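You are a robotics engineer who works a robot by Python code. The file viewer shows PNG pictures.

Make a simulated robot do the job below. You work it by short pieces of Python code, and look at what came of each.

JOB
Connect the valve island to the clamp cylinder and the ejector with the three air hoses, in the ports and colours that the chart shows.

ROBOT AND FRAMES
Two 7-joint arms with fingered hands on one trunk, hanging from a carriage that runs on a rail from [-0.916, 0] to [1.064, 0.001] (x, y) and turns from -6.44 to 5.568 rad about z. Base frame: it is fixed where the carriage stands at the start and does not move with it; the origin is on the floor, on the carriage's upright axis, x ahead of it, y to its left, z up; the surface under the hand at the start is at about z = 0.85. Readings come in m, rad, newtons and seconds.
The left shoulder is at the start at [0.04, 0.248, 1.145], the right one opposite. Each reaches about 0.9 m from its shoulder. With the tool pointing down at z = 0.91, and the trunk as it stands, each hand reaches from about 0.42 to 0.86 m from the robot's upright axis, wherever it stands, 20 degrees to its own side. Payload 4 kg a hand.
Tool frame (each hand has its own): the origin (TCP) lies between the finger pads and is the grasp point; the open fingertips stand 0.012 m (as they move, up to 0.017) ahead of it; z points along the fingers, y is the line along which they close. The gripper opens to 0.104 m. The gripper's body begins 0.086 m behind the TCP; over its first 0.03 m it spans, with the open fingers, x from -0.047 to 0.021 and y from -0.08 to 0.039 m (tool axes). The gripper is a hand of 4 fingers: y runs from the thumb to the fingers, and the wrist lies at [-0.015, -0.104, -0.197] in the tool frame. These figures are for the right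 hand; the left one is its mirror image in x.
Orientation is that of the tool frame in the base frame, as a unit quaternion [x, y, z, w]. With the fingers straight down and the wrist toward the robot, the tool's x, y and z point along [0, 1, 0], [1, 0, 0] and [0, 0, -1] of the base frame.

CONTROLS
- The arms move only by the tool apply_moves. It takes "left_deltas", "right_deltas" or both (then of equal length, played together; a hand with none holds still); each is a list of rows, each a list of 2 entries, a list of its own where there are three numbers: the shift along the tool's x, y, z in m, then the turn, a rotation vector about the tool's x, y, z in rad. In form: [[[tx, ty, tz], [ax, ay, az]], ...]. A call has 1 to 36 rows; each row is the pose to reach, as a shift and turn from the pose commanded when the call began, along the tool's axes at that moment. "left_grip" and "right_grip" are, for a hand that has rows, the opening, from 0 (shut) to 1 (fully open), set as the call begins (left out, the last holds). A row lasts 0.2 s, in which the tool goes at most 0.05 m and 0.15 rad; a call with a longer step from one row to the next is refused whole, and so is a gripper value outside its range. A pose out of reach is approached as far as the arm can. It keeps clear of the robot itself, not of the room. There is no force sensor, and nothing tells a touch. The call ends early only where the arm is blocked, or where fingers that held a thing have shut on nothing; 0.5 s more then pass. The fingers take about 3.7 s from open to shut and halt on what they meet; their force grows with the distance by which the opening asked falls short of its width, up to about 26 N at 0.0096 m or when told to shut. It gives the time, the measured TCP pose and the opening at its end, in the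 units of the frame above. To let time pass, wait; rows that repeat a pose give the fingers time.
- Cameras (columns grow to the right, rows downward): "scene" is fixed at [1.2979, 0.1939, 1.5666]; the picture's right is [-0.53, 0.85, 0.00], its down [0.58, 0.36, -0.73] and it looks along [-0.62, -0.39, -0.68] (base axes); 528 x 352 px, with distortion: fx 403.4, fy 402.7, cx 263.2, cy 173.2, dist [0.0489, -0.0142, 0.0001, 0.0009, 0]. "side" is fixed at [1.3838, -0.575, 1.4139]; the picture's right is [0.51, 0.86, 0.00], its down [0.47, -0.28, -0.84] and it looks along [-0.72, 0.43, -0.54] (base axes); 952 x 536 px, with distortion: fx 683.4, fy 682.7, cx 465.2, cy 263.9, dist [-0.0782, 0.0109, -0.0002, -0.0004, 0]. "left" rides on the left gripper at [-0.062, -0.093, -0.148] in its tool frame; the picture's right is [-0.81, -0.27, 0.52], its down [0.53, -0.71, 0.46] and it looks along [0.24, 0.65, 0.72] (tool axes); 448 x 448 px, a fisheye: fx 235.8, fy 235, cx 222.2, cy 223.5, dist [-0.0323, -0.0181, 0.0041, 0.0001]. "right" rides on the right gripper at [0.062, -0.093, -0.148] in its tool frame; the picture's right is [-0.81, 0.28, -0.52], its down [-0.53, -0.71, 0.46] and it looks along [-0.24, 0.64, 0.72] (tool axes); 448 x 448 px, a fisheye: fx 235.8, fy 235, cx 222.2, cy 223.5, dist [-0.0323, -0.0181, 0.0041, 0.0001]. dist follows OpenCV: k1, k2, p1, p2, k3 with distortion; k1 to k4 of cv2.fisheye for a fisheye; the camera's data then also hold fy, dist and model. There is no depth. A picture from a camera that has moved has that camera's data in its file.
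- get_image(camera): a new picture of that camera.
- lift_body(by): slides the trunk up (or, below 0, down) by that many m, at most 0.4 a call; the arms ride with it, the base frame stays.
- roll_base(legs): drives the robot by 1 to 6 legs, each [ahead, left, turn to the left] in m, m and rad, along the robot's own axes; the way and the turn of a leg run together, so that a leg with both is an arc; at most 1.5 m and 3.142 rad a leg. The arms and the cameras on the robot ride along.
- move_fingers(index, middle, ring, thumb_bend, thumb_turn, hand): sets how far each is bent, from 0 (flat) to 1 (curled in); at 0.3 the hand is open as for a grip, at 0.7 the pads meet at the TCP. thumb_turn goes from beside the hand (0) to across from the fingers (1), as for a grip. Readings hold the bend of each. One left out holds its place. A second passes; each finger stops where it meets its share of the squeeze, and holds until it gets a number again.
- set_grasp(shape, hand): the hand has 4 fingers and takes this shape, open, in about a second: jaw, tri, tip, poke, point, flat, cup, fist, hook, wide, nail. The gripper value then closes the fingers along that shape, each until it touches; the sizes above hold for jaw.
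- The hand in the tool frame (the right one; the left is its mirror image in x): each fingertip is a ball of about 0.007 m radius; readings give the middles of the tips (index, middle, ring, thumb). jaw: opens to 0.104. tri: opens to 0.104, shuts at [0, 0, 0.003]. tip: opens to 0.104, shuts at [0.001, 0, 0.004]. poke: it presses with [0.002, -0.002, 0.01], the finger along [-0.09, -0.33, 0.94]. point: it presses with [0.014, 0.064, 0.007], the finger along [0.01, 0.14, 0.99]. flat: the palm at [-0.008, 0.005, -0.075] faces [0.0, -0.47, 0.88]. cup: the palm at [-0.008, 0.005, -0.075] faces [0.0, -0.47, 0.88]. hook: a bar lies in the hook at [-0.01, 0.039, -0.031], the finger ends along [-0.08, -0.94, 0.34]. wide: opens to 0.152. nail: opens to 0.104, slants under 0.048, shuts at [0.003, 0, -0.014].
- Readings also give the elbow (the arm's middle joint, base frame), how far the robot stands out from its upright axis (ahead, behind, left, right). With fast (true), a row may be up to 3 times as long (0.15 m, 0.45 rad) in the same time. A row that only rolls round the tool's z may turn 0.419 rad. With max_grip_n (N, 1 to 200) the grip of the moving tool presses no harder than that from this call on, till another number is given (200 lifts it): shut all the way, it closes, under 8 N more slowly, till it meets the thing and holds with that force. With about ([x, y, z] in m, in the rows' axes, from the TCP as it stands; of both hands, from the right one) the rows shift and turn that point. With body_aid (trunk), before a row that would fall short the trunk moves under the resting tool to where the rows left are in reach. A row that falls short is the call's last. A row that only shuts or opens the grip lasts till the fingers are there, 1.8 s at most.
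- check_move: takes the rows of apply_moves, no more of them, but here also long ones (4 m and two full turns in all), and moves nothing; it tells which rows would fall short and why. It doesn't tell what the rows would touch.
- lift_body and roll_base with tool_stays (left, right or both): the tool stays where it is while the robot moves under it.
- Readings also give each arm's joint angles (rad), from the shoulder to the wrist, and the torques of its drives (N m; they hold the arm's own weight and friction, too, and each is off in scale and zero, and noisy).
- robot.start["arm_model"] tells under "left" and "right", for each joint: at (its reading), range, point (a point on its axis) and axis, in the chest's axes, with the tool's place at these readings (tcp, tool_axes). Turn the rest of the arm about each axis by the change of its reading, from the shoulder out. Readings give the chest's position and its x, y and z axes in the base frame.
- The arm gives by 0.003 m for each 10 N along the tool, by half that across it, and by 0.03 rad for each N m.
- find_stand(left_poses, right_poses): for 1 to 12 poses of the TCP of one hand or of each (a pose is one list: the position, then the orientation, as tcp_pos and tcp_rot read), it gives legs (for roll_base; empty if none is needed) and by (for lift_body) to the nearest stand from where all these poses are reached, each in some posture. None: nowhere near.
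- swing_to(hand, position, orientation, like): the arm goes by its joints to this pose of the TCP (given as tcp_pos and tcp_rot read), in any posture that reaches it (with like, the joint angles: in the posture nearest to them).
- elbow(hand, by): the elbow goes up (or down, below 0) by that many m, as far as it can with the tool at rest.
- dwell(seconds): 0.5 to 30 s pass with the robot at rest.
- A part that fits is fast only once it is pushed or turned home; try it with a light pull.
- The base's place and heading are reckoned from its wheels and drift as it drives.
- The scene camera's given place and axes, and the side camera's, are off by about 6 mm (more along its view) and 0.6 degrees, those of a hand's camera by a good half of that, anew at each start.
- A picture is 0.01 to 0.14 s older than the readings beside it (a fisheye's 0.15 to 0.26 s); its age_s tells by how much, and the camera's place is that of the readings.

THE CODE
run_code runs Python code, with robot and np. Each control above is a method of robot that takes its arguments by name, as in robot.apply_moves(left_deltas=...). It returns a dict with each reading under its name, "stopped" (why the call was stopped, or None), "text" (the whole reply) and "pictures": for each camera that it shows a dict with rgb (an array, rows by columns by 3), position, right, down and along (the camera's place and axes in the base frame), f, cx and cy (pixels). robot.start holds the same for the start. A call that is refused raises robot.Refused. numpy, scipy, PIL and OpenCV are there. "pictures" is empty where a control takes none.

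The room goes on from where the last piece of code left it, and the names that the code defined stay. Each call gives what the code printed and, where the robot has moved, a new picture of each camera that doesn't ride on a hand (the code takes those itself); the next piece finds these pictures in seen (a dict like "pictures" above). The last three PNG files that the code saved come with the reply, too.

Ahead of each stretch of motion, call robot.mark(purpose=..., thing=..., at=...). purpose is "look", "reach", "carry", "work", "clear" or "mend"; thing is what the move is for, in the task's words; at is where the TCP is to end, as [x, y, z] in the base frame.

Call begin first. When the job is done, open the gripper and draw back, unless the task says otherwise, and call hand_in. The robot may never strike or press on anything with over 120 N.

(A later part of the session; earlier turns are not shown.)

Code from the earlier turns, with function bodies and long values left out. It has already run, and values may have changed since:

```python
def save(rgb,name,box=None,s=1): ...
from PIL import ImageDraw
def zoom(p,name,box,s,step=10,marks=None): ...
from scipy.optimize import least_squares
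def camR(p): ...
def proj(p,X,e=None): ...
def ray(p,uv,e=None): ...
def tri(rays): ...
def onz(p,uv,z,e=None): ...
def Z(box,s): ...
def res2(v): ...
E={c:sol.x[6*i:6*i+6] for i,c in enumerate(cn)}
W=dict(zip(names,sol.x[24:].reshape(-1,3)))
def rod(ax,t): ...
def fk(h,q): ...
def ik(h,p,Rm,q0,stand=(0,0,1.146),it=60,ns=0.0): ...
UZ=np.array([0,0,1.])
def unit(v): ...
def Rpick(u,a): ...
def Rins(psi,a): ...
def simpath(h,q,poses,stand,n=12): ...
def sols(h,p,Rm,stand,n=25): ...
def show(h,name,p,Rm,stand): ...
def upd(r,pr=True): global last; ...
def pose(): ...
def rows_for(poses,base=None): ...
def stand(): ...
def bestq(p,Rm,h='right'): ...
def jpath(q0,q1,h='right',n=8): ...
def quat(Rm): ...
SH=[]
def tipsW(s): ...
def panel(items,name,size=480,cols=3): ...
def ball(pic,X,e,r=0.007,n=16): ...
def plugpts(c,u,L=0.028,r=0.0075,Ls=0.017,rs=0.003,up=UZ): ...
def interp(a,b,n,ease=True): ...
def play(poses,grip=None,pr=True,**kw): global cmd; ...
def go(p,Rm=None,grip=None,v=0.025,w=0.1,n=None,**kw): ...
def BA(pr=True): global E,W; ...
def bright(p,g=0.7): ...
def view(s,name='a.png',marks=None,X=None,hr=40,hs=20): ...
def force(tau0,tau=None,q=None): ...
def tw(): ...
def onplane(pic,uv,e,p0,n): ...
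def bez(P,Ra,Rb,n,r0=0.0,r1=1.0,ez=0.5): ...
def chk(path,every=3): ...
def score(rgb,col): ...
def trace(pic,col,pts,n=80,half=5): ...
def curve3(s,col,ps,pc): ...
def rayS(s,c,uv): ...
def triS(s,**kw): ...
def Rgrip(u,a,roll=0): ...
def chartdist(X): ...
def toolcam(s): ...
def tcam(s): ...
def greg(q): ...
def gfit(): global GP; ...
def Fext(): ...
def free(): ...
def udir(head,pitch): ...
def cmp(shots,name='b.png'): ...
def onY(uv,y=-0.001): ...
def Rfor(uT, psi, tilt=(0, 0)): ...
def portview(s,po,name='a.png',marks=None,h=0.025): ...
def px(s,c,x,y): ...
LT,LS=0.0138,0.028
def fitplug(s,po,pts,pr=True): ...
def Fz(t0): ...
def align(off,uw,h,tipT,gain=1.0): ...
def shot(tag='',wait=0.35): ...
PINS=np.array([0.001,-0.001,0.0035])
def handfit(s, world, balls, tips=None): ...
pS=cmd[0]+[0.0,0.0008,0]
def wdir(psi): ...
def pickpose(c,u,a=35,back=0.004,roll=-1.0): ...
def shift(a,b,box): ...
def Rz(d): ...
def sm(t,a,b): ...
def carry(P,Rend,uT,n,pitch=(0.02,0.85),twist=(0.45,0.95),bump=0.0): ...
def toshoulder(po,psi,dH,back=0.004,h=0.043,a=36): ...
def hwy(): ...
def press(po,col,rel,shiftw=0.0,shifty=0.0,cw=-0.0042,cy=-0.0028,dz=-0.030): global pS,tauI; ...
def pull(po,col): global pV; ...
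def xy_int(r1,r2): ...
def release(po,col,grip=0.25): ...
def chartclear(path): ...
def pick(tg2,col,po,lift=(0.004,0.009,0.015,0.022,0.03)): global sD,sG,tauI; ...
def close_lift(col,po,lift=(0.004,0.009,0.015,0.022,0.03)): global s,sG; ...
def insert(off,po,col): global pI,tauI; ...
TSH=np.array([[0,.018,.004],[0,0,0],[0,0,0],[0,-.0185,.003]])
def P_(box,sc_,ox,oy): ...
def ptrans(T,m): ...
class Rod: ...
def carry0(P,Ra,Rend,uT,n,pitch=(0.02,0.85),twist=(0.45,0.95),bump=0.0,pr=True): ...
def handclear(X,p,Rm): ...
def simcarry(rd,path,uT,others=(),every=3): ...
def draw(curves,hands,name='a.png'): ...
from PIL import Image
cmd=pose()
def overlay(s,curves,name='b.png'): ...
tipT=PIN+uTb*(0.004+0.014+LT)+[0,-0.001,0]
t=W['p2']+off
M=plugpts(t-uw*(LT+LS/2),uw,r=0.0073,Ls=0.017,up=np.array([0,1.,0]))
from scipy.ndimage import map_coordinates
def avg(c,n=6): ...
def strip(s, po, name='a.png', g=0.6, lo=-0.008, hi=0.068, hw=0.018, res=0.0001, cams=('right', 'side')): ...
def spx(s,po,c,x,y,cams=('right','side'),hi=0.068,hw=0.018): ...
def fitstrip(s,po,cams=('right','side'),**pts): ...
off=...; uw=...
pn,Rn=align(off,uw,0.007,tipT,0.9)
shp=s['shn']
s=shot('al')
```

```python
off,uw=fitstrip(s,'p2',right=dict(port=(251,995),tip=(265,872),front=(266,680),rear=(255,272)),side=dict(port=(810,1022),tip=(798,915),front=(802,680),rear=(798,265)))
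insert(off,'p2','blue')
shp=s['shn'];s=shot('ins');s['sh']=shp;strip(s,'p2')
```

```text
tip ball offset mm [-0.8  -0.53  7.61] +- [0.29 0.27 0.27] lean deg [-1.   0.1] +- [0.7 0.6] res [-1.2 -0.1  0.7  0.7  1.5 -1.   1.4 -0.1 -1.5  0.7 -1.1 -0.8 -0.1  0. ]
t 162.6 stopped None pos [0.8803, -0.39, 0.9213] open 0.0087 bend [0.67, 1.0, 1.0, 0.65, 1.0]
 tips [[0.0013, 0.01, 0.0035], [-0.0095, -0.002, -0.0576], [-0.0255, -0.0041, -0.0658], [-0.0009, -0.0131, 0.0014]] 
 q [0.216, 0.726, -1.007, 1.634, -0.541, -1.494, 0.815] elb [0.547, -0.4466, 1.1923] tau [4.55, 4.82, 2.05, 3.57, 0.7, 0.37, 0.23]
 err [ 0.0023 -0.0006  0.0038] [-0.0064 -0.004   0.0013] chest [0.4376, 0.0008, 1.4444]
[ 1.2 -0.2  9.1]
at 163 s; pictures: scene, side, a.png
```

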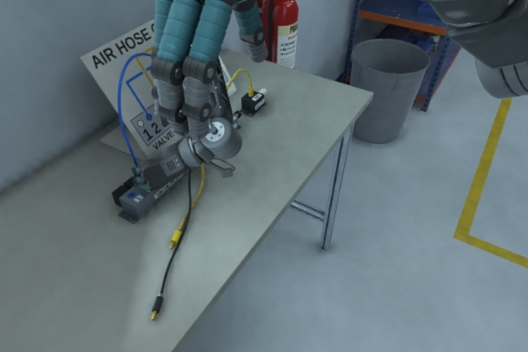

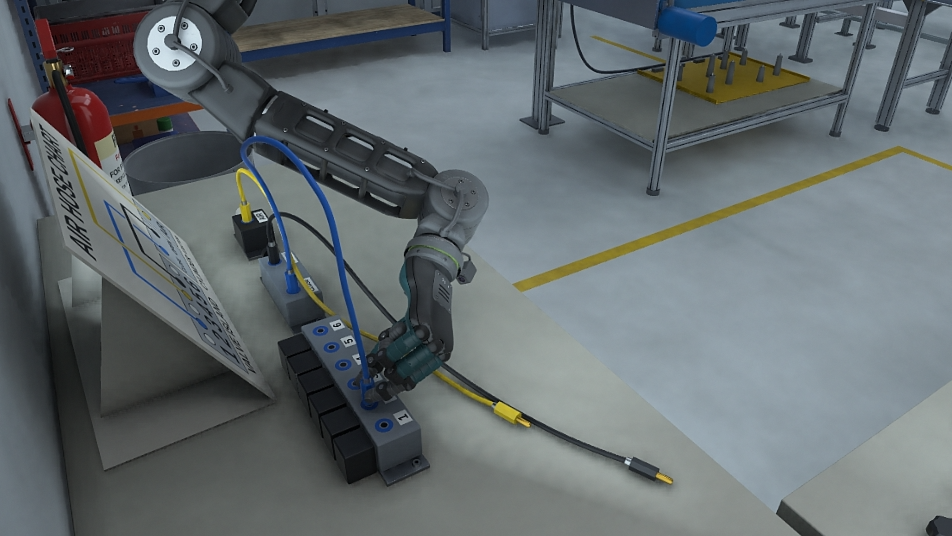

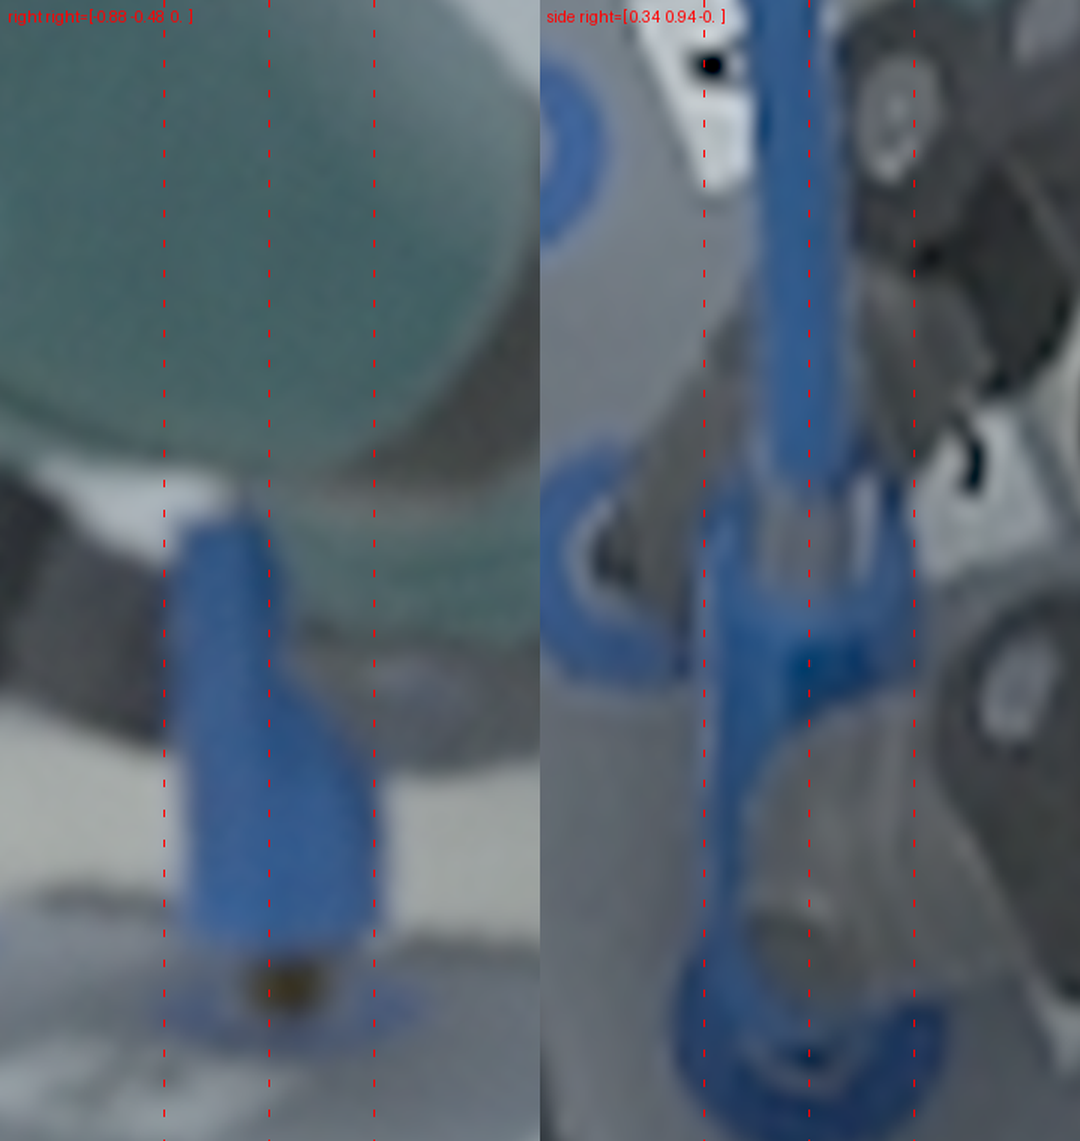

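```python
dH=np.array([0.0015,0.0005,0.002])
toshoulder('p2',92,dH)
s=shot('sh');portview(s,'p2',h=0.03,marks=np.r_[[W['p2']],cmd[0]+dH+TSH[[0,3]]@cmd[1].T])
```

```text
max step 0.005018699436511861 0.017897168675716935
every row is in reach
t 165.8 stopped None pos [0.8778, -0.3872, 0.9423] open 0.0233 bend [0.62, 0.93, 0.95, 0.61, 1.0]
 tips [[0.0, 0.0176, 0.0047], [-0.0085, -0.0045, -0.0479], [-0.0254, -0.0075, -0.0551], [0.0008, -0.0186, 0.0028]] 
 q [0.204, 0.752, -0.958, 1.717, -0.497, -1.538, 0.819] elb [0.5401, -0.449, 1.2008] tau [8.61, 5.43, 4.74, 4.73, -1.0, -0.24, 0.0]
 err [-0.0007  0.0006  0.0011] [-0.0023 -0.0054 -0.    ] chest [0.4372, 0.001, 1.4443]
panel 0 box (159, 217) scale 8
panel 1 box (343, 358) scale 15
panel 2 box (125, 161) scale 24
at 166 s; pictures: scene, side, a.png
```

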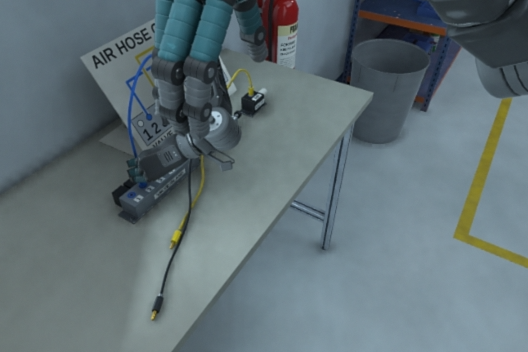

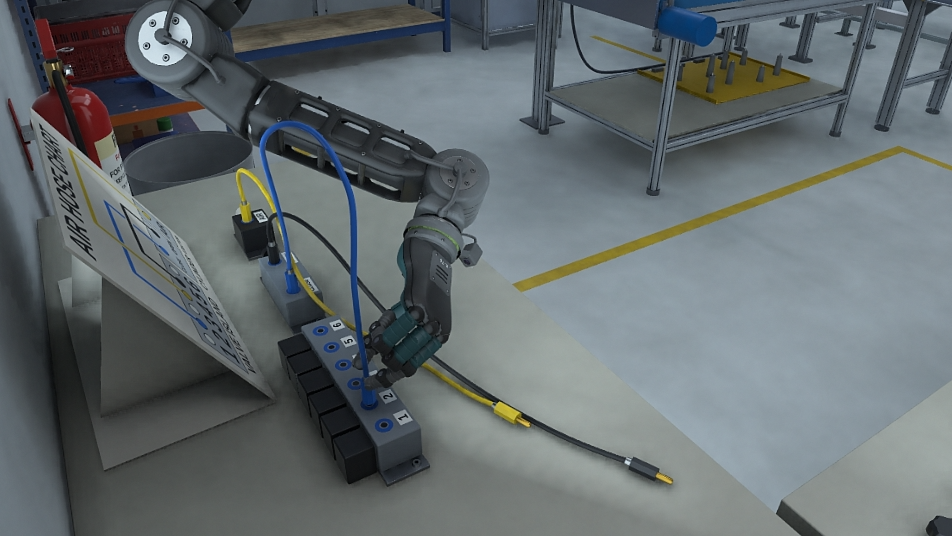

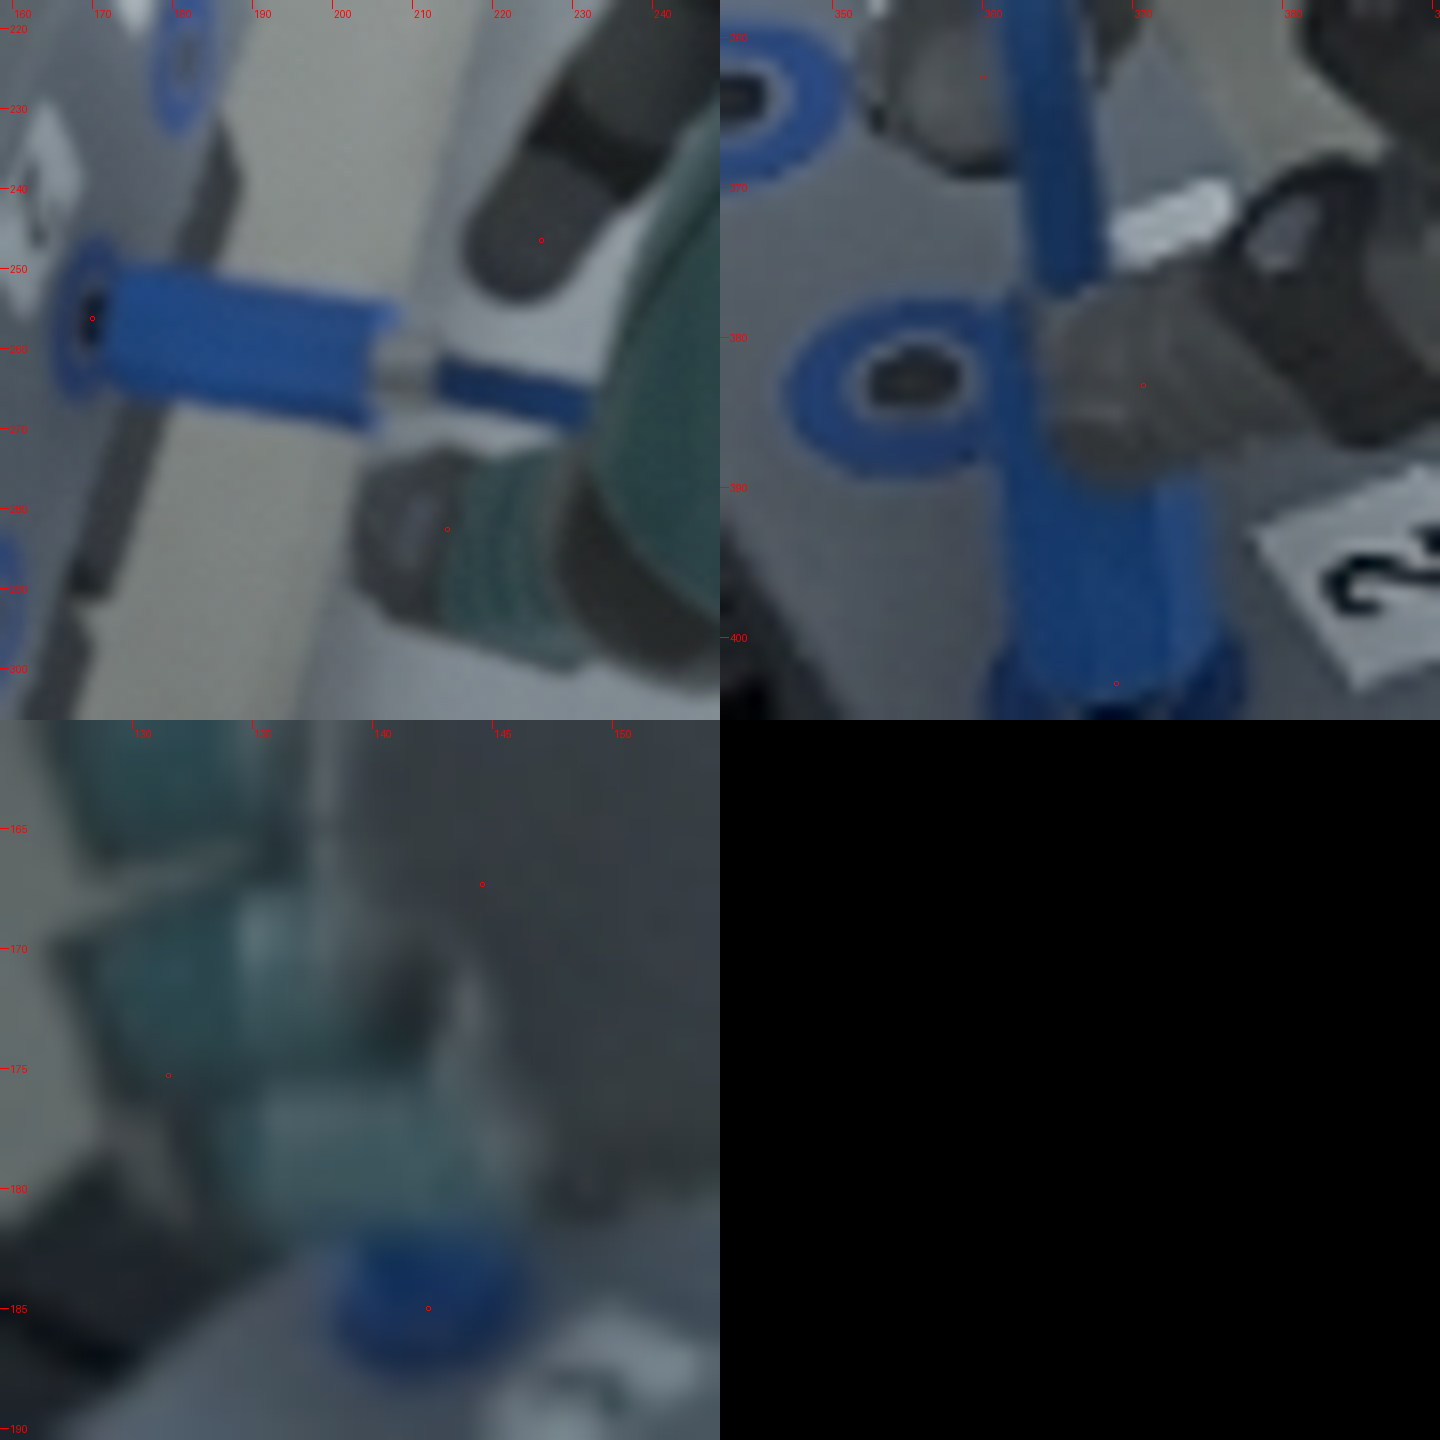

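```python
dH=handfit(s,[(W['p2'],px(s,'right',88,319))],[('side',3,px(s,'side',978,68)),('side',0,px(s,'side',1135,392))],tips=TSH)
rel=cmd[0]+dH+cmd[1]@PINS-W['p2'];w,y=hwy();print(rel,rel@w,rel@y)
press('p2','blue',rel,0.001-rel@w,-rel@y)
s=shot('pressed');portview(s,'p2',h=0.025,marks=W['p2'][None])
```

```text
hand offset mm [-0.   0.7  0.6] +- [0.5 0.4 0.5] [-0.4 -0.9  0.1  1.4  0.5 -0.9 -0.   0.2  0.2]
[-0.0015  0.0002  0.0416] -0.00017260355954560634 -0.0015378598534074406
t 166.4 stopped None pos [0.8806, -0.3886, 0.9419] open 0.0131 bend [0.66, 0.93, 0.95, 0.65, 1.0]
 tips [[0.0007, 0.0115, 0.004], [-0.0085, -0.0045, -0.0479], [-0.0254, -0.0075, -0.0551], [0.0007, -0.014, 0.0032]] 
 q [0.208, 0.75, -0.958, 1.712, -0.496, -1.536, 0.817] elb [0.5431, -0.4532, 1.1976] tau [9.04, 5.91, 4.94, 5.41, -0.88, -0.17, 0.08]
 err [0.0006 0.0004 0.0007] [ 0.0016 -0.0017  0.0014] chest [0.4373, 0.001, 1.4443]
t 167.1 stopped None pos [0.8787, -0.3874, 0.942] open 0.0002 bend [0.65, 0.93, 0.95, 0.7, 1.0]
 tips [[0.0015, 0.0105, 0.0058], [-0.0076, -0.0045, -0.0466], [-0.0254, -0.0075, -0.0551], [-0.0014, -0.0099, 0.0032]] 
 q [0.206, 0.75, -0.958, 1.716, -0.496, -1.538, 0.817] elb [0.5431, -0.4532, 1.1976] tau [8.6, 5.9, 5.01, 4.91, -0.97, -0.12, 0.05]
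 err [-0.0013  0.0016  0.0008] [ 0.0016 -0.0017  0.0014] chest [0.4368, 0.0012, 1.4434]
t 169.4 stopped None pos [0.881, -0.381, 0.9209] open 0.0002 bend [0.7, 0.97, 0.99, 0.7, 1.0]
 tips [[0.0007, 0.0065, 0.0036], [-0.0078, -0.0031, -0.0524], [-0.0253, -0.0061, -0.062], [-0.0168, -0.0091, 0.0008]] 
 q [0.208, 0.695, -0.976, 1.63, -0.543, -1.517, 0.85] elb [0.5454, -0.4375, 1.1882] tau [2.04, 5.46, 1.8, -0.72, 2.35, 1.23, 0.52]
 err [0.0036 0.0027 0.0088] [-0.0089 -0.0127 -0.0027] chest [0.4372, 0.0013, 1.4445]
[-3.3  5.  22.2]
panel 0 box (178, 225) scale 8
panel 1 box (343, 362) scale 15
panel 2 box (125, 162) scale 24
at 170 s; pictures: scene, side, a.png
```

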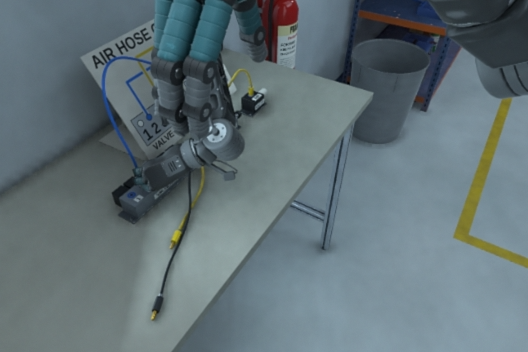

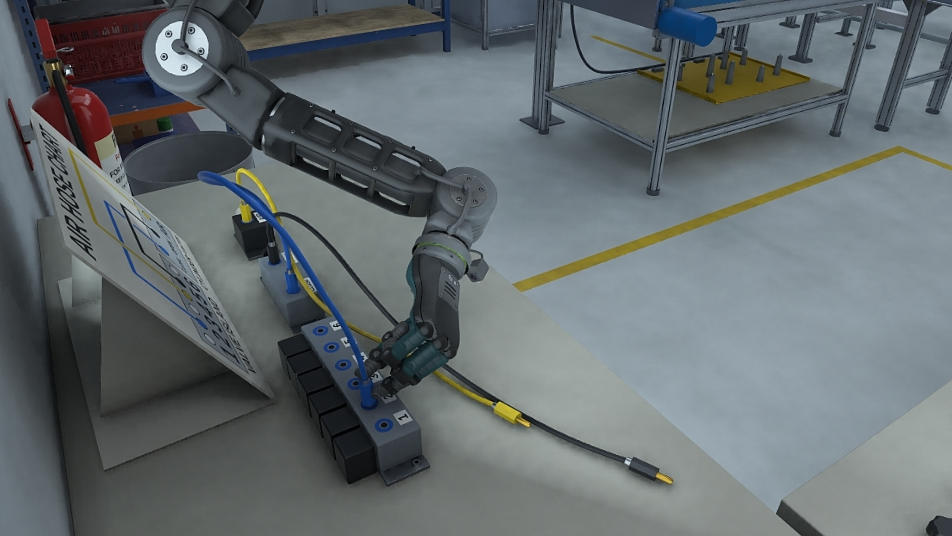

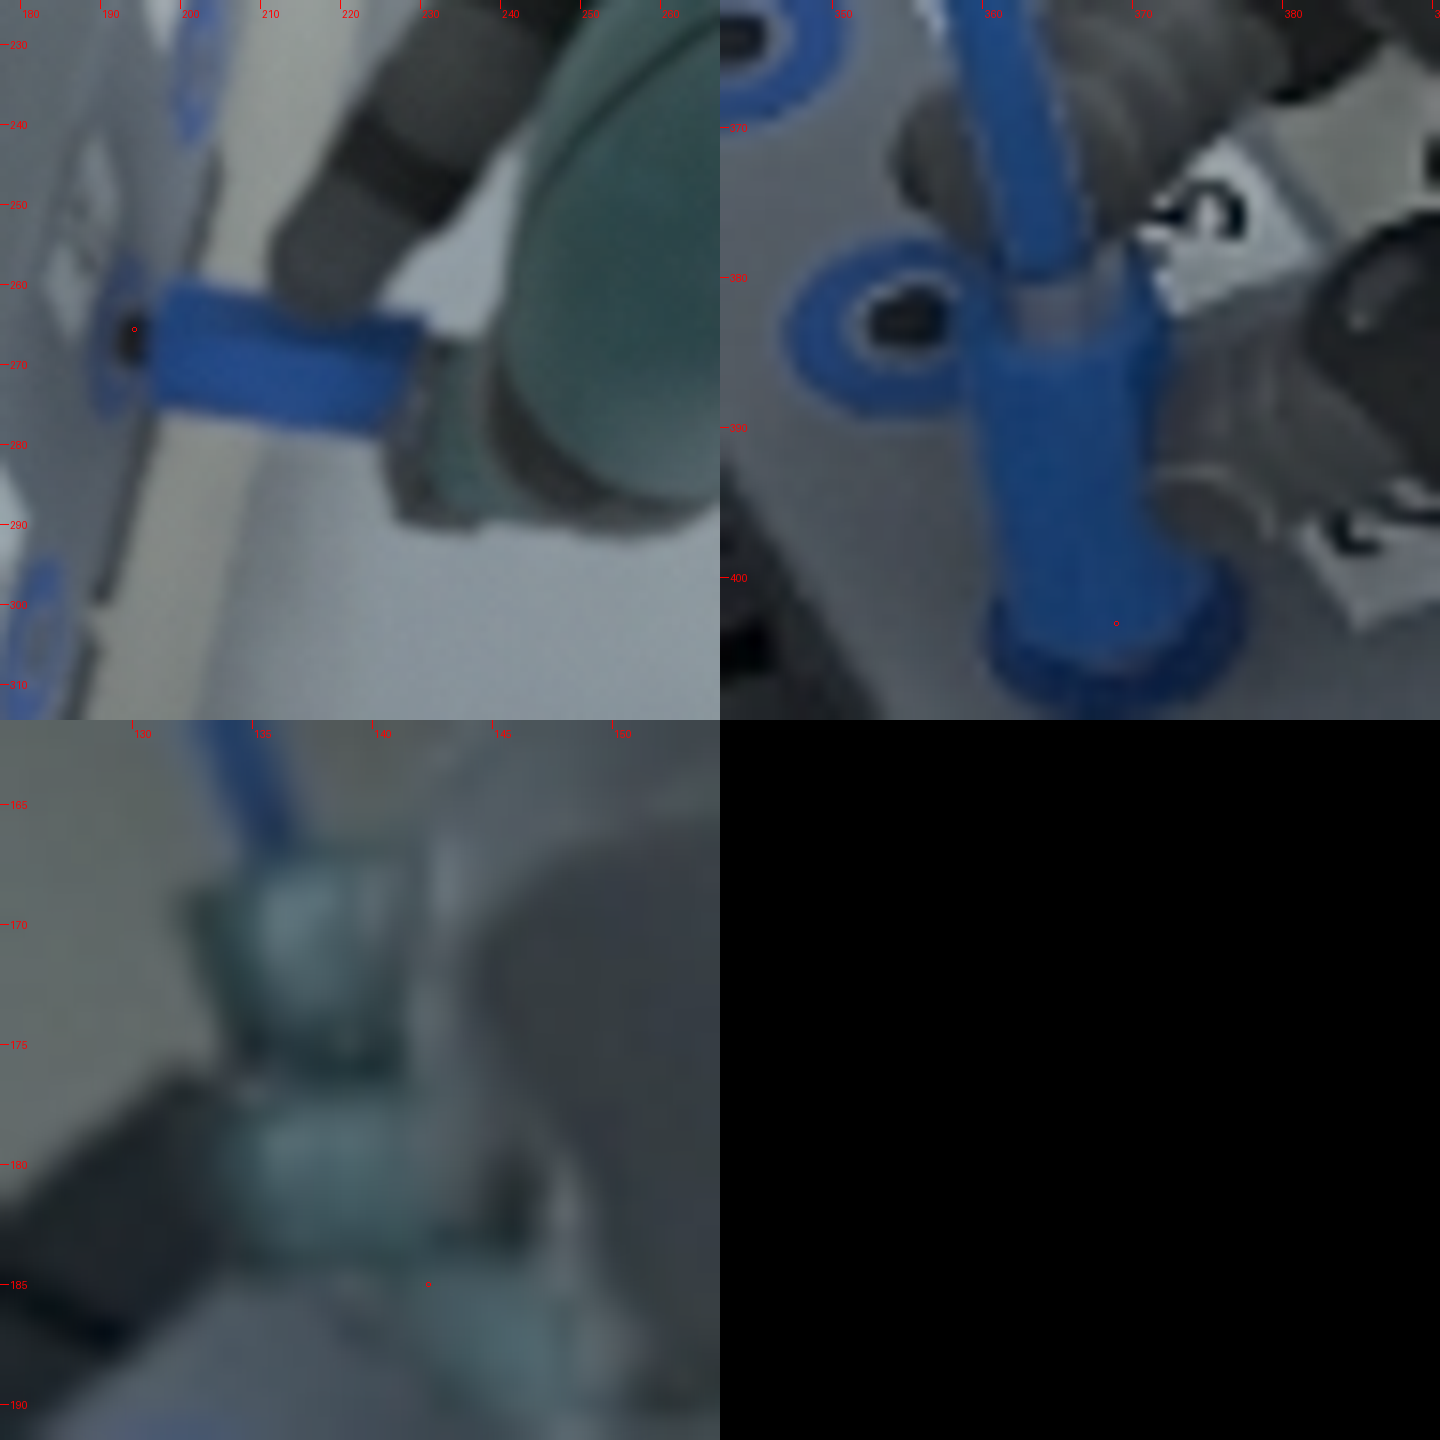

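```python
for i,x in list(enumerate(SH))[20:]:
    p,Rm=x['pose'];po=min(W,key=lambda k:np.linalg.norm(W[k]-p) if np.shape(W[k])==(3,) else 9)
    if np.linalg.norm(W[po]-p)>0.06: continue
    w_=unit(Rm[:,2]*[1,1,0]);B=np.array([w_,np.cross(UZ,w_),UZ]);T=tipsW(x)[[0,3]]
    print(i,x['tag'],po,'psi %.0f a %.0f'%(np.degrees(np.arctan2(-w_[1],w_[0])),np.degrees(np.arcsin(-Rm[2,2]))),'tcp',(B@(p-W[po])*1e3).round(1),'idx',(B@(T[0]-W[po])*1e3).round(1),'th',(B@(T[1]-W[po])*1e3).round(1),'tips',(x['tips'][[0,3]]*1e3).round(1).tolist())
```

```text
20 pull bB3 close psi 33 a 31 tcp [-2.9  0.1 25.1] idx [-0.  10.4 22. ] th [ -2.6 -13.   22.2] tips [[1.9, 10.2, 4.1], [1.3, -13.2, 1.8]]
21 in bB3 close psi 32 a 30 tcp [-1.8  1.1 16.5] idx [ 1.3 11.4 13.6] th [  1.  -10.5  20.3] tips [[1.9, 10.2, 4.1], [-5.7, -11.1, 0.5]]
22 relax bB3 close psi 32 a 31 tcp [-3.   1.7 19.2] idx [-0.  11.4 16.4] th [  0.2 -11.   21.6] tips [[1.6, 9.6, 4.0], [-4.7, -12.4, 1.5]]
23 clear bB3 close psi 33 a 31 tcp [-2.  -0.4 32.7] idx [ 0.9  8.6 30.8] th [  2.5 -13.9  35.8] tips [[0.8, 8.9, 3.5], [-6.0, -13.1, 2.3]]
24 hover bB4 close psi 56 a 27 tcp [-4.4 -0.4 30. ] idx [-0.9  8.5 29.3] th [ -1.6 -14.5  33.5] tips [[0.8, 8.9, 3.5], [-7.1, -13.0, 1.0]]
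25 again close psi 56 a 27 tcp [-4.4 -0.4 30. ] idx [-0.9  8.5 29.3] th [ -1.6 -14.5  33.5] tips [[0.8, 8.9, 3.5], [-7.1, -13.0, 1.0]]
26 mouth bB4 close psi 52 a 29 tcp [-4.4  1.1 27.4] idx [-0.3  9.8 27.5] th [ -2.3 -13.5  29.1] tips [[0.8, 8.9, 3.5], [-7.1, -13.0, 1.0]]
27 in bB4 close psi 52 a 29 tcp [-3.1  0.7 15. ] idx [ 1.   9.4 15.2] th [ -0.6 -12.9  18. ] tips [[0.8, 8.9, 3.5], [-8.1, -11.6, 0.7]]
28 in bB4 close psi 52 a 29 tcp [-2.9  1.1 13.9] idx [ 1.2  9.8 14.1] th [ -0.4 -12.5  16.9] tips [[0.8, 8.9, 3.5], [-8.1, -11.6, 0.7]]
29 shoulder bB4 close psi 50 a 36 tcp [-0.6  1.8 46.1] idx [ 3.6 20.  44.5] th [  1.6 -17.1  43.1] tips [[-0.1, 18.3, 4.3], [0.0, -18.9, 3.5]]
30 shoulder grip close psi 50 a 36 tcp [-2.3 -0.5 48.1] idx [ 1.1  7.6 45. ] th [  0.9 -10.7  45.8] tips [[1.0, 8.1, 4.6], [-0.6, -10.2, 4.0]]
31 press bB4 close psi 50 a 35 tcp [-2.4  2.1 42.6] idx [ 0.5  7.  37.7] th [ 2.4 -7.9 44. ] tips [[2.7, 4.7, 5.2], [-4.6, -9.7, 3.1]]
32 press bB4 close psi 50 a 35 tcp [-4.4  2.7 40.1] idx [-0.9  8.5 36.3] th [ 1.  -8.2 42.9] tips [[1.5, 5.7, 5.0], [-6.2, -10.5, 2.8]]
33 press bB4 close psi 50 a 35 tcp [-5.   4.7 38.7] idx [-1.9 10.  35.8] th [ 0.9 -5.8 42.8] tips [[1.0, 5.2, 4.2], [-7.5, -10.0, 2.4]]
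34 pull bB4 close psi 50 a 36 tcp [-1.4  1.3 51.7] idx [ 0.1  5.3 48.4] th [ 3.1 -8.6 53.8] tips [[2.0, 3.8, 3.2], [-5.0, -9.6, 2.4]]
35 press bB5 close psi 50 a 36 tcp [-4.9  3.3 43.2] idx [-2.7  7.4 39.1] th [ 0.9 -7.9 44.8] tips [[2.3, 4.0, 4.1], [-5.4, -10.9, 3.8]]
36 press bB5 close psi 49 a 35 tcp [-6.5  3.9 32.6] idx [-4.3  8.  28.6] th [ 0.9 -7.5 36.8] tips [[2.3, 4.0, 4.1], [-8.5, -10.7, 3.7]]
37 pull bB5 close psi 50 a 36 tcp [-7.   0.2 38.6] idx [-5.9  3.9 33.3] th [ -1.7 -10.1  39.6] tips [[3.9, 3.5, 4.0], [-4.5, -10.0, 3.6]]
38 above kB kB psi -176 a 55 tcp [-3.3 -0.4 22. ] idx [ -0.4 -20.   18.9] th [-2.  20.8 18.4] tips [[-0.1, 19.6, 4.2], [-0.3, -21.2, 3.7]]
39 down kB kB psi -176 a 55 tcp [-8.7  0.4  2.4] idx [ -5.8 -19.2  -0.7] th [-6.6 21.3  0.8] tips [[-0.1, 19.6, 4.2], [1.5, -20.9, 2.5]]
40 grip kB kB psi -176 a 55 tcp [-8.9  2.8  2.1] idx [-6.5 -6.6  0.4] th [-5.8 17.3  1. ] tips [[0.8, 9.4, 2.8], [2.4, -14.5, 2.7]]
41 lift kB kB psi -176 a 55 tcp [-7.3  1.3 30.4] idx [-4.9 -8.1 28.7] th [-4.7 15.6 28.1] tips [[0.8, 9.4, 2.8], [1.3, -14.3, 3.4]]
42 hover kB open psi 32 a 32 tcp [-1.3  0.4 51.3] idx [ 2.  11.7 48.8] th [ -0.3 -13.2  47.4] tips [[1.1, 11.3, 4.1], [2.0, -13.7, 2.9]]
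43 mouth kB open psi 33 a 28 tcp [-6.5 -0.2 40.8] idx [-3.3 11.2 38.2] th [ -5.1 -13.8  37.4] tips [[1.1, 11.3, 4.1], [2.0, -13.7, 2.9]]
44 in kB open psi 33 a 27 tcp [-6.1  0.3 24.4] idx [-3.1 11.1 19.1] th [ -3.7 -11.6  23.9] tips [[3.6, 10.7, 5.1], [-1.0, -11.9, 2.4]]
45 shoulder kB open psi 36 a 36 tcp [-2.1  0.6 49.4] idx [ 1.1 18.5 48.9] th [ -0.7 -17.5  46.9] tips [[0.1, 18.0, 2.9], [-0.4, -18.1, 2.6]]
46 press kB open psi 35 a 34 tcp [-3.8  1.5 33.9] idx [ 0.3  9.6 30.3] th [ 1.8 -6.1 38.1] tips [[1.5, 8.0, 5.4], [-7.3, -6.9, 2.2]]
47 pull kB open psi 36 a 36 tcp [-4.8 -0.4 41.6] idx [-1.6  7.3 37.9] th [ 0.  -8.8 44. ] tips [[1.8, 7.5, 4.8], [-5.5, -8.0, 2.5]]
48 above yB yB psi 175 a 55 tcp [-5.6  0.3 21.9] idx [ -3.3 -20.   18.7] th [-5.  21.3 18.9] tips [[-0.6, 20.3, 4.0], [-0.5, -21.0, 2.9]]
49 down yB psi 174 a 55 tcp [-5.7 -1.1  2.7] idx [ -3.4 -21.4  -0.6] th [-2.9 18.7  1. ] tips [[-0.6, 20.3, 4.0], [1.9, -19.7, 3.0]]
50 grip yB psi 174 a 55 tcp [-5.4 -1.   2.4] idx [ -2.9 -10.9   0.1] th [-2.6 13.6  1.3] tips [[0.4, 9.9, 3.3], [2.0, -14.5, 2.5]]
51 lift yB psi 174 a 55 tcp [-3.6  0.8 31. ] idx [-1.1 -9.  28.7] th [-1.7 15.1 28.7] tips [[0.4, 9.9, 3.3], [0.6, -14.2, 3.0]]
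52 hover yB air psi 28 a 29 tcp [-4.8  1.4 50.1] idx [-2.  11.3 48.4] th [ -3.6 -12.3  45.3] tips [[0.4, 9.9, 3.3], [3.2, -13.8, 3.4]]
53 mouth yB air psi 29 a 26 tcp [-6.4 -0.7 39.1] idx [-3.7  9.2 37.1] th [ -4.7 -14.5  35. ] tips [[0.4, 9.9, 3.3], [3.2, -13.8, 3.4]]
54 mouth yB2 air psi 29 a 26 tcp [-6.  -0.9 40.1] idx [-3.3  8.9 38.1] th [ -4.3 -13.9  36.9] tips [[0.4, 9.9, 3.3], [2.4, -12.9, 3.0]]
55 mouth yB3 air psi 29 a 27 tcp [-6.4 -0.7 42.2] idx [-3.7  9.2 40.2] th [ -4.1 -14.7  39. ] tips [[0.4, 9.9, 3.3], [2.1, -14.0, 3.5]]
56 mouth yB4 air psi 29 a 26 tcp [-7.4  0.3 42.3] idx [-4.6 10.2 40.5] th [ -5.2 -13.6  38.8] tips [[0.4, 9.9, 3.3], [2.1, -14.0, 3.5]]
57 in yB air psi 29 a 26 tcp [-7.7 -0.1 21.7] idx [-4.9  9.8 19.9] th [ -4.9 -13.3  20.4] tips [[0.4, 9.9, 3.3], [-0.2, -13.2, 3.1]]
58 shoulder yB air psi 32 a 36 tcp [-2.5  0.5 47.1] idx [ 1.7 18.4 46.4] th [ -1.7 -17.5  43.8] tips [[-0.2, 18.0, 3.8], [0.6, -18.1, 2.5]]
59 press yB air psi 32 a 34 tcp [-3.1 -0.8 33. ] idx [ 2.   6.1 29.8] th [ 1.3 -8.1 36.2] tips [[0.5, 6.9, 6.0], [-5.8, -6.7, 1.8]]
60 pull yB air psi 32 a 36 tcp [-3.2  0.2 40.2] idx [-0.4  6.5 35.4] th [ 1.1 -7.5 42. ] tips [[2.8, 6.1, 5.1], [-4.6, -7.3, 2.4]]
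61 now air psi 32 a 36 tcp [-3.2  0.2 40.2] idx [-0.4  6.5 35.4] th [ 1.1 -7.5 42. ] tips [[2.8, 6.1, 5.1], [-4.6, -7.3, 2.4]]
68 hover p2 psi 92 a 34 tcp [-3.1  1.1 47.2] idx [-0.5  9.7 44.1] th [ -0.8 -11.   44.3] tips [[1.2, 8.6, 3.9], [1.1, -12.1, 3.5]]
69 al p2 psi 90 a 33 tcp [-0.9  0.1 43.2] idx [ 2.   8.7 40.5] th [  1.1 -11.9  39.8] tips [[1.2, 8.6, 3.9], [1.1, -12.1, 3.5]]
70 ins p2 psi 90 a 33 tcp [ 0.5  1.3 24. ] idx [ 3.1 11.3 21.6] th [  1.8 -11.9  23.4] tips [[1.3, 10.0, 3.5], [-0.9, -13.1, 1.4]]
71 sh p2 psi 92 a 36 tcp [-2.2 -1.3 45. ] idx [ 2.5 16.2 43.6] th [ -1.4 -19.7  41.4] tips [[0.0, 17.6, 4.7], [0.8, -18.6, 2.8]]
72 pressed p2 psi 92 a 35 tcp [-8.5  1.7 23.6] idx [-5.6  8.3 21.5] th [ 1.3 -9.  36. ] tips [[0.7, 6.5, 3.6], [-16.8, -9.1, 0.8]]
at 170 s; pictures: none, as the robot has not moved
```

```python
robot.mark(purpose='mend',thing='regrip the shoulder of the blue plug in port 2',at=pS.round(3).tolist())
w,y=hwy();pq=pS+w*0.001+[0,0,0.0005];p0=cmd[0].copy()
path=[(p0+[0,0,z]+y*k,cmd[1]) for z,k in ((0.007,0.001),(0.011,0.002),(0.014,0.002))]
path+=interp(path[-1],(pq,cmd[1]),4)
play(path,grip=0.2);free()
s=shot('sh');portview(s,'p2',h=0.03,marks=np.r_[[W['p2']],cmd[0]+dH+TSH[[0,3]]@cmd[1].T])
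```

```text
t 171.7 stopped None pos [0.8809, -0.3895, 0.9418] open 0.0224 bend [0.61, 0.93, 0.95, 0.61, 1.0]
 tips [[0.0001, 0.0177, 0.0039], [-0.0075, -0.0044, -0.0469], [-0.0235, -0.0071, -0.0556], [0.0002, -0.0181, 0.003]] 
 q [0.215, 0.757, -0.967, 1.716, -0.489, -1.538, 0.822] elb [0.5428, -0.4495, 1.2001] tau [8.4, 5.45, 4.84, 4.68, -0.97, -0.21, 0.09]
 err [ 0.0009 -0.0005 -0.0008] [ 0.0016 -0.0017  0.0014] chest [0.4368, 0.0013, 1.4443]
panel 0 box (158, 218) scale 8
panel 1 box (343, 358) scale 15
panel 2 box (125, 161) scale 24
at 172 s; pictures: scene, side, a.png
```

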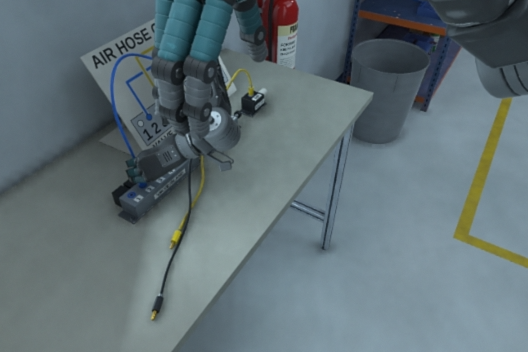

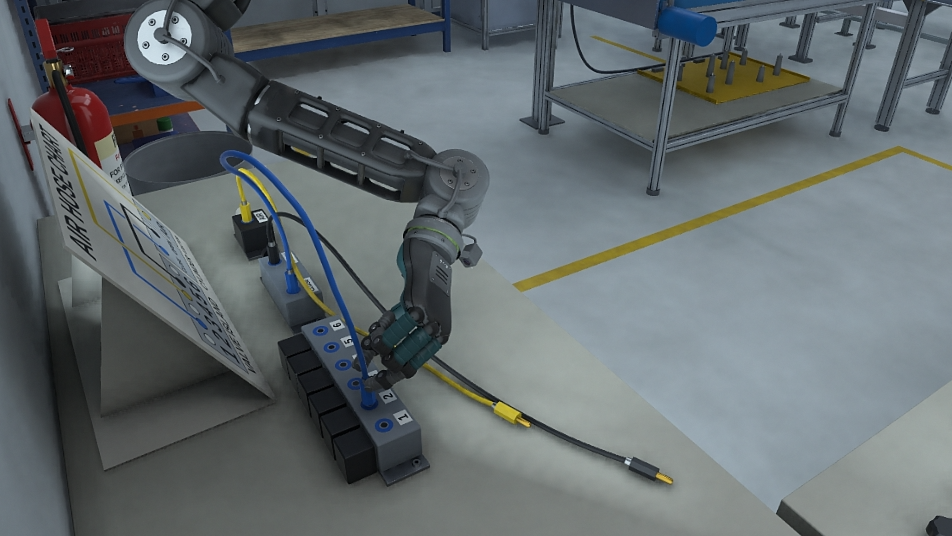

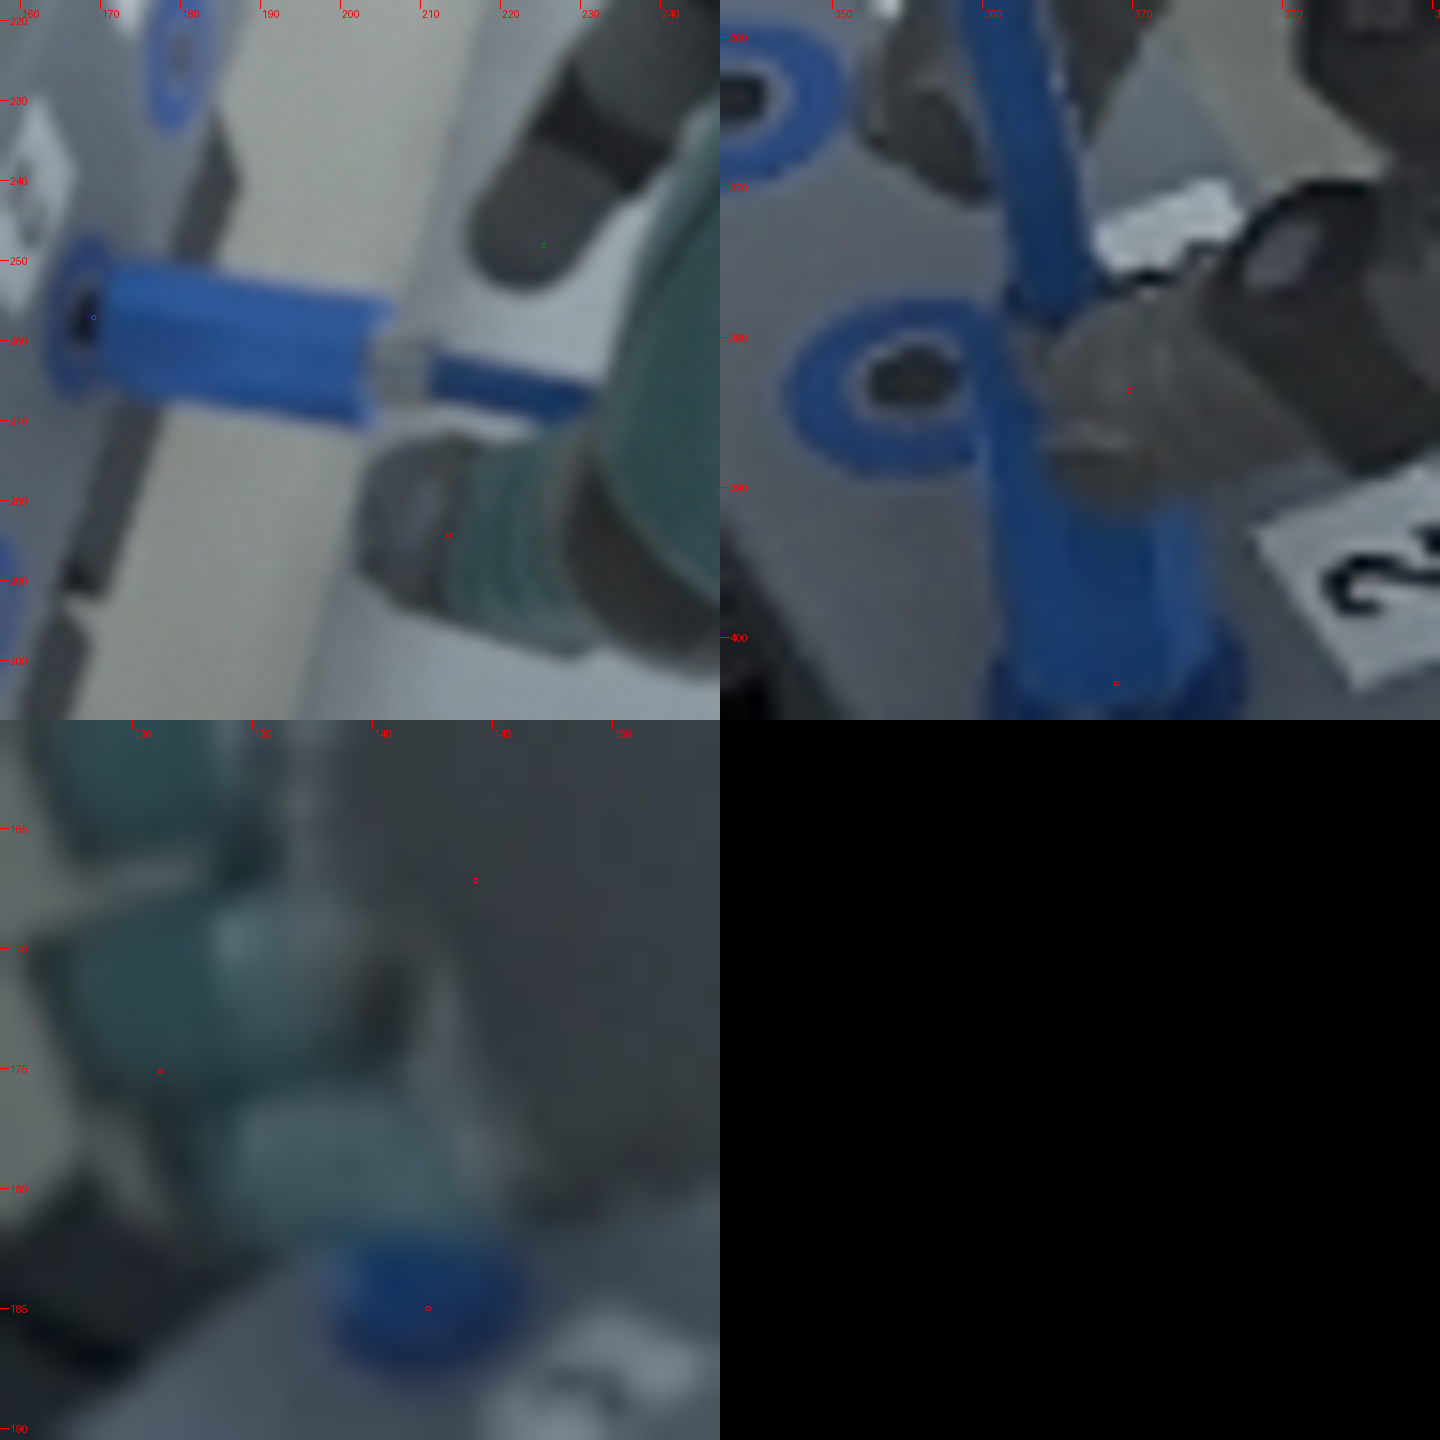

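```python
dH=handfit(s,[(W['p2'],px(s,'right',80,320))],[('side',3,px(s,'side',972,88)),('side',0,px(s,'side',1133,415))],tips=TSH)
rel=cmd[0]+dH+cmd[1]@PINS-W['p2'];w,y=hwy();print(rel,rel@w,rel@y)
press('p2','blue',rel,0.0015-rel@w,-rel@y,cw=0.0010,cy=-0.0035)
s=shot('pressed');portview(s,'p2',h=0.025,marks=W['p2'][None])
def relrep(x,po):
    p,Rm=x['pose'];w_=unit(Rm[:,2]*[1,1,0]);B=np.array([w_,np.cross(UZ,w_),UZ]);T=tipsW(x)[[0,3]]
    print('tcp',(B@(p-W[po])*1e3).round(1),'idx',(B@(T[0]-W[po])*1e3).round(1),'th',(B@(T[1]-W[po])*1e3).round(1))
relrep(s,'p2')
```

```text
hand offset mm [ 0.8  0.6 -0.2] +- [0.5 0.4 0.5] [-0.2 -0.5  0.2  1.3  0.1 -1.   0.2  0.1 -0. ]
[ 0.0008 -0.0011  0.0422] 0.0011176793660737413 0.0008687264402198013
t 173.4 stopped None pos [0.8812, -0.3902, 0.9439] open 0.0 bend [0.66, 0.95, 0.97, 0.7, 1.0]
 tips [[0.001, 0.0062, 0.0049], [-0.0077, -0.003, -0.0501], [-0.0255, -0.0078, -0.0591], [0.0004, -0.0115, 0.0042]] 
 q [0.213, 0.759, -0.967, 1.719, -0.49, -1.539, 0.822] elb [0.5428, -0.4495, 1.2001] tau [7.76, 6.09, 4.31, 3.81, -0.4, -0.25, 0.12]
 err [ 0.0021 -0.0008  0.0013] [-0.0005 -0.0074 -0.0005] chest [0.437, 0.0013, 1.4443]
t 175.7 stopped None pos [0.8825, -0.3822, 0.9221] open 0.0 bend [0.68, 0.98, 1.0, 0.7, 1.0]
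 tips [[0.0023, 0.0039, 0.0042], [-0.0091, -0.0044, -0.054], [-0.0256, -0.0057, -0.0625], [-0.0164, -0.0117, 0.0019]] 
 q [0.211, 0.709, -0.983, 1.639, -0.534, -1.513, 0.857] elb [0.544, -0.44, 1.1891] tau [-0.45, 8.02, 1.29, -2.54, 2.77, -0.01, 0.31]
 err [0.0069 0.0066 0.0092] [-0.0059 -0.0135  0.0025] chest [0.4377, 0.0018, 1.4444]
[ 1.5  8.6 21.7]
panel 0 box (176, 226) scale 8
panel 1 box (343, 362) scale 15
panel 2 box (125, 162) scale 24
tcp [-7.3  3.3 24.8] idx [-5.   7.4 20.9] th [  3. -10.  36.]
at 176 s; pictures: scene, side, a.png
```

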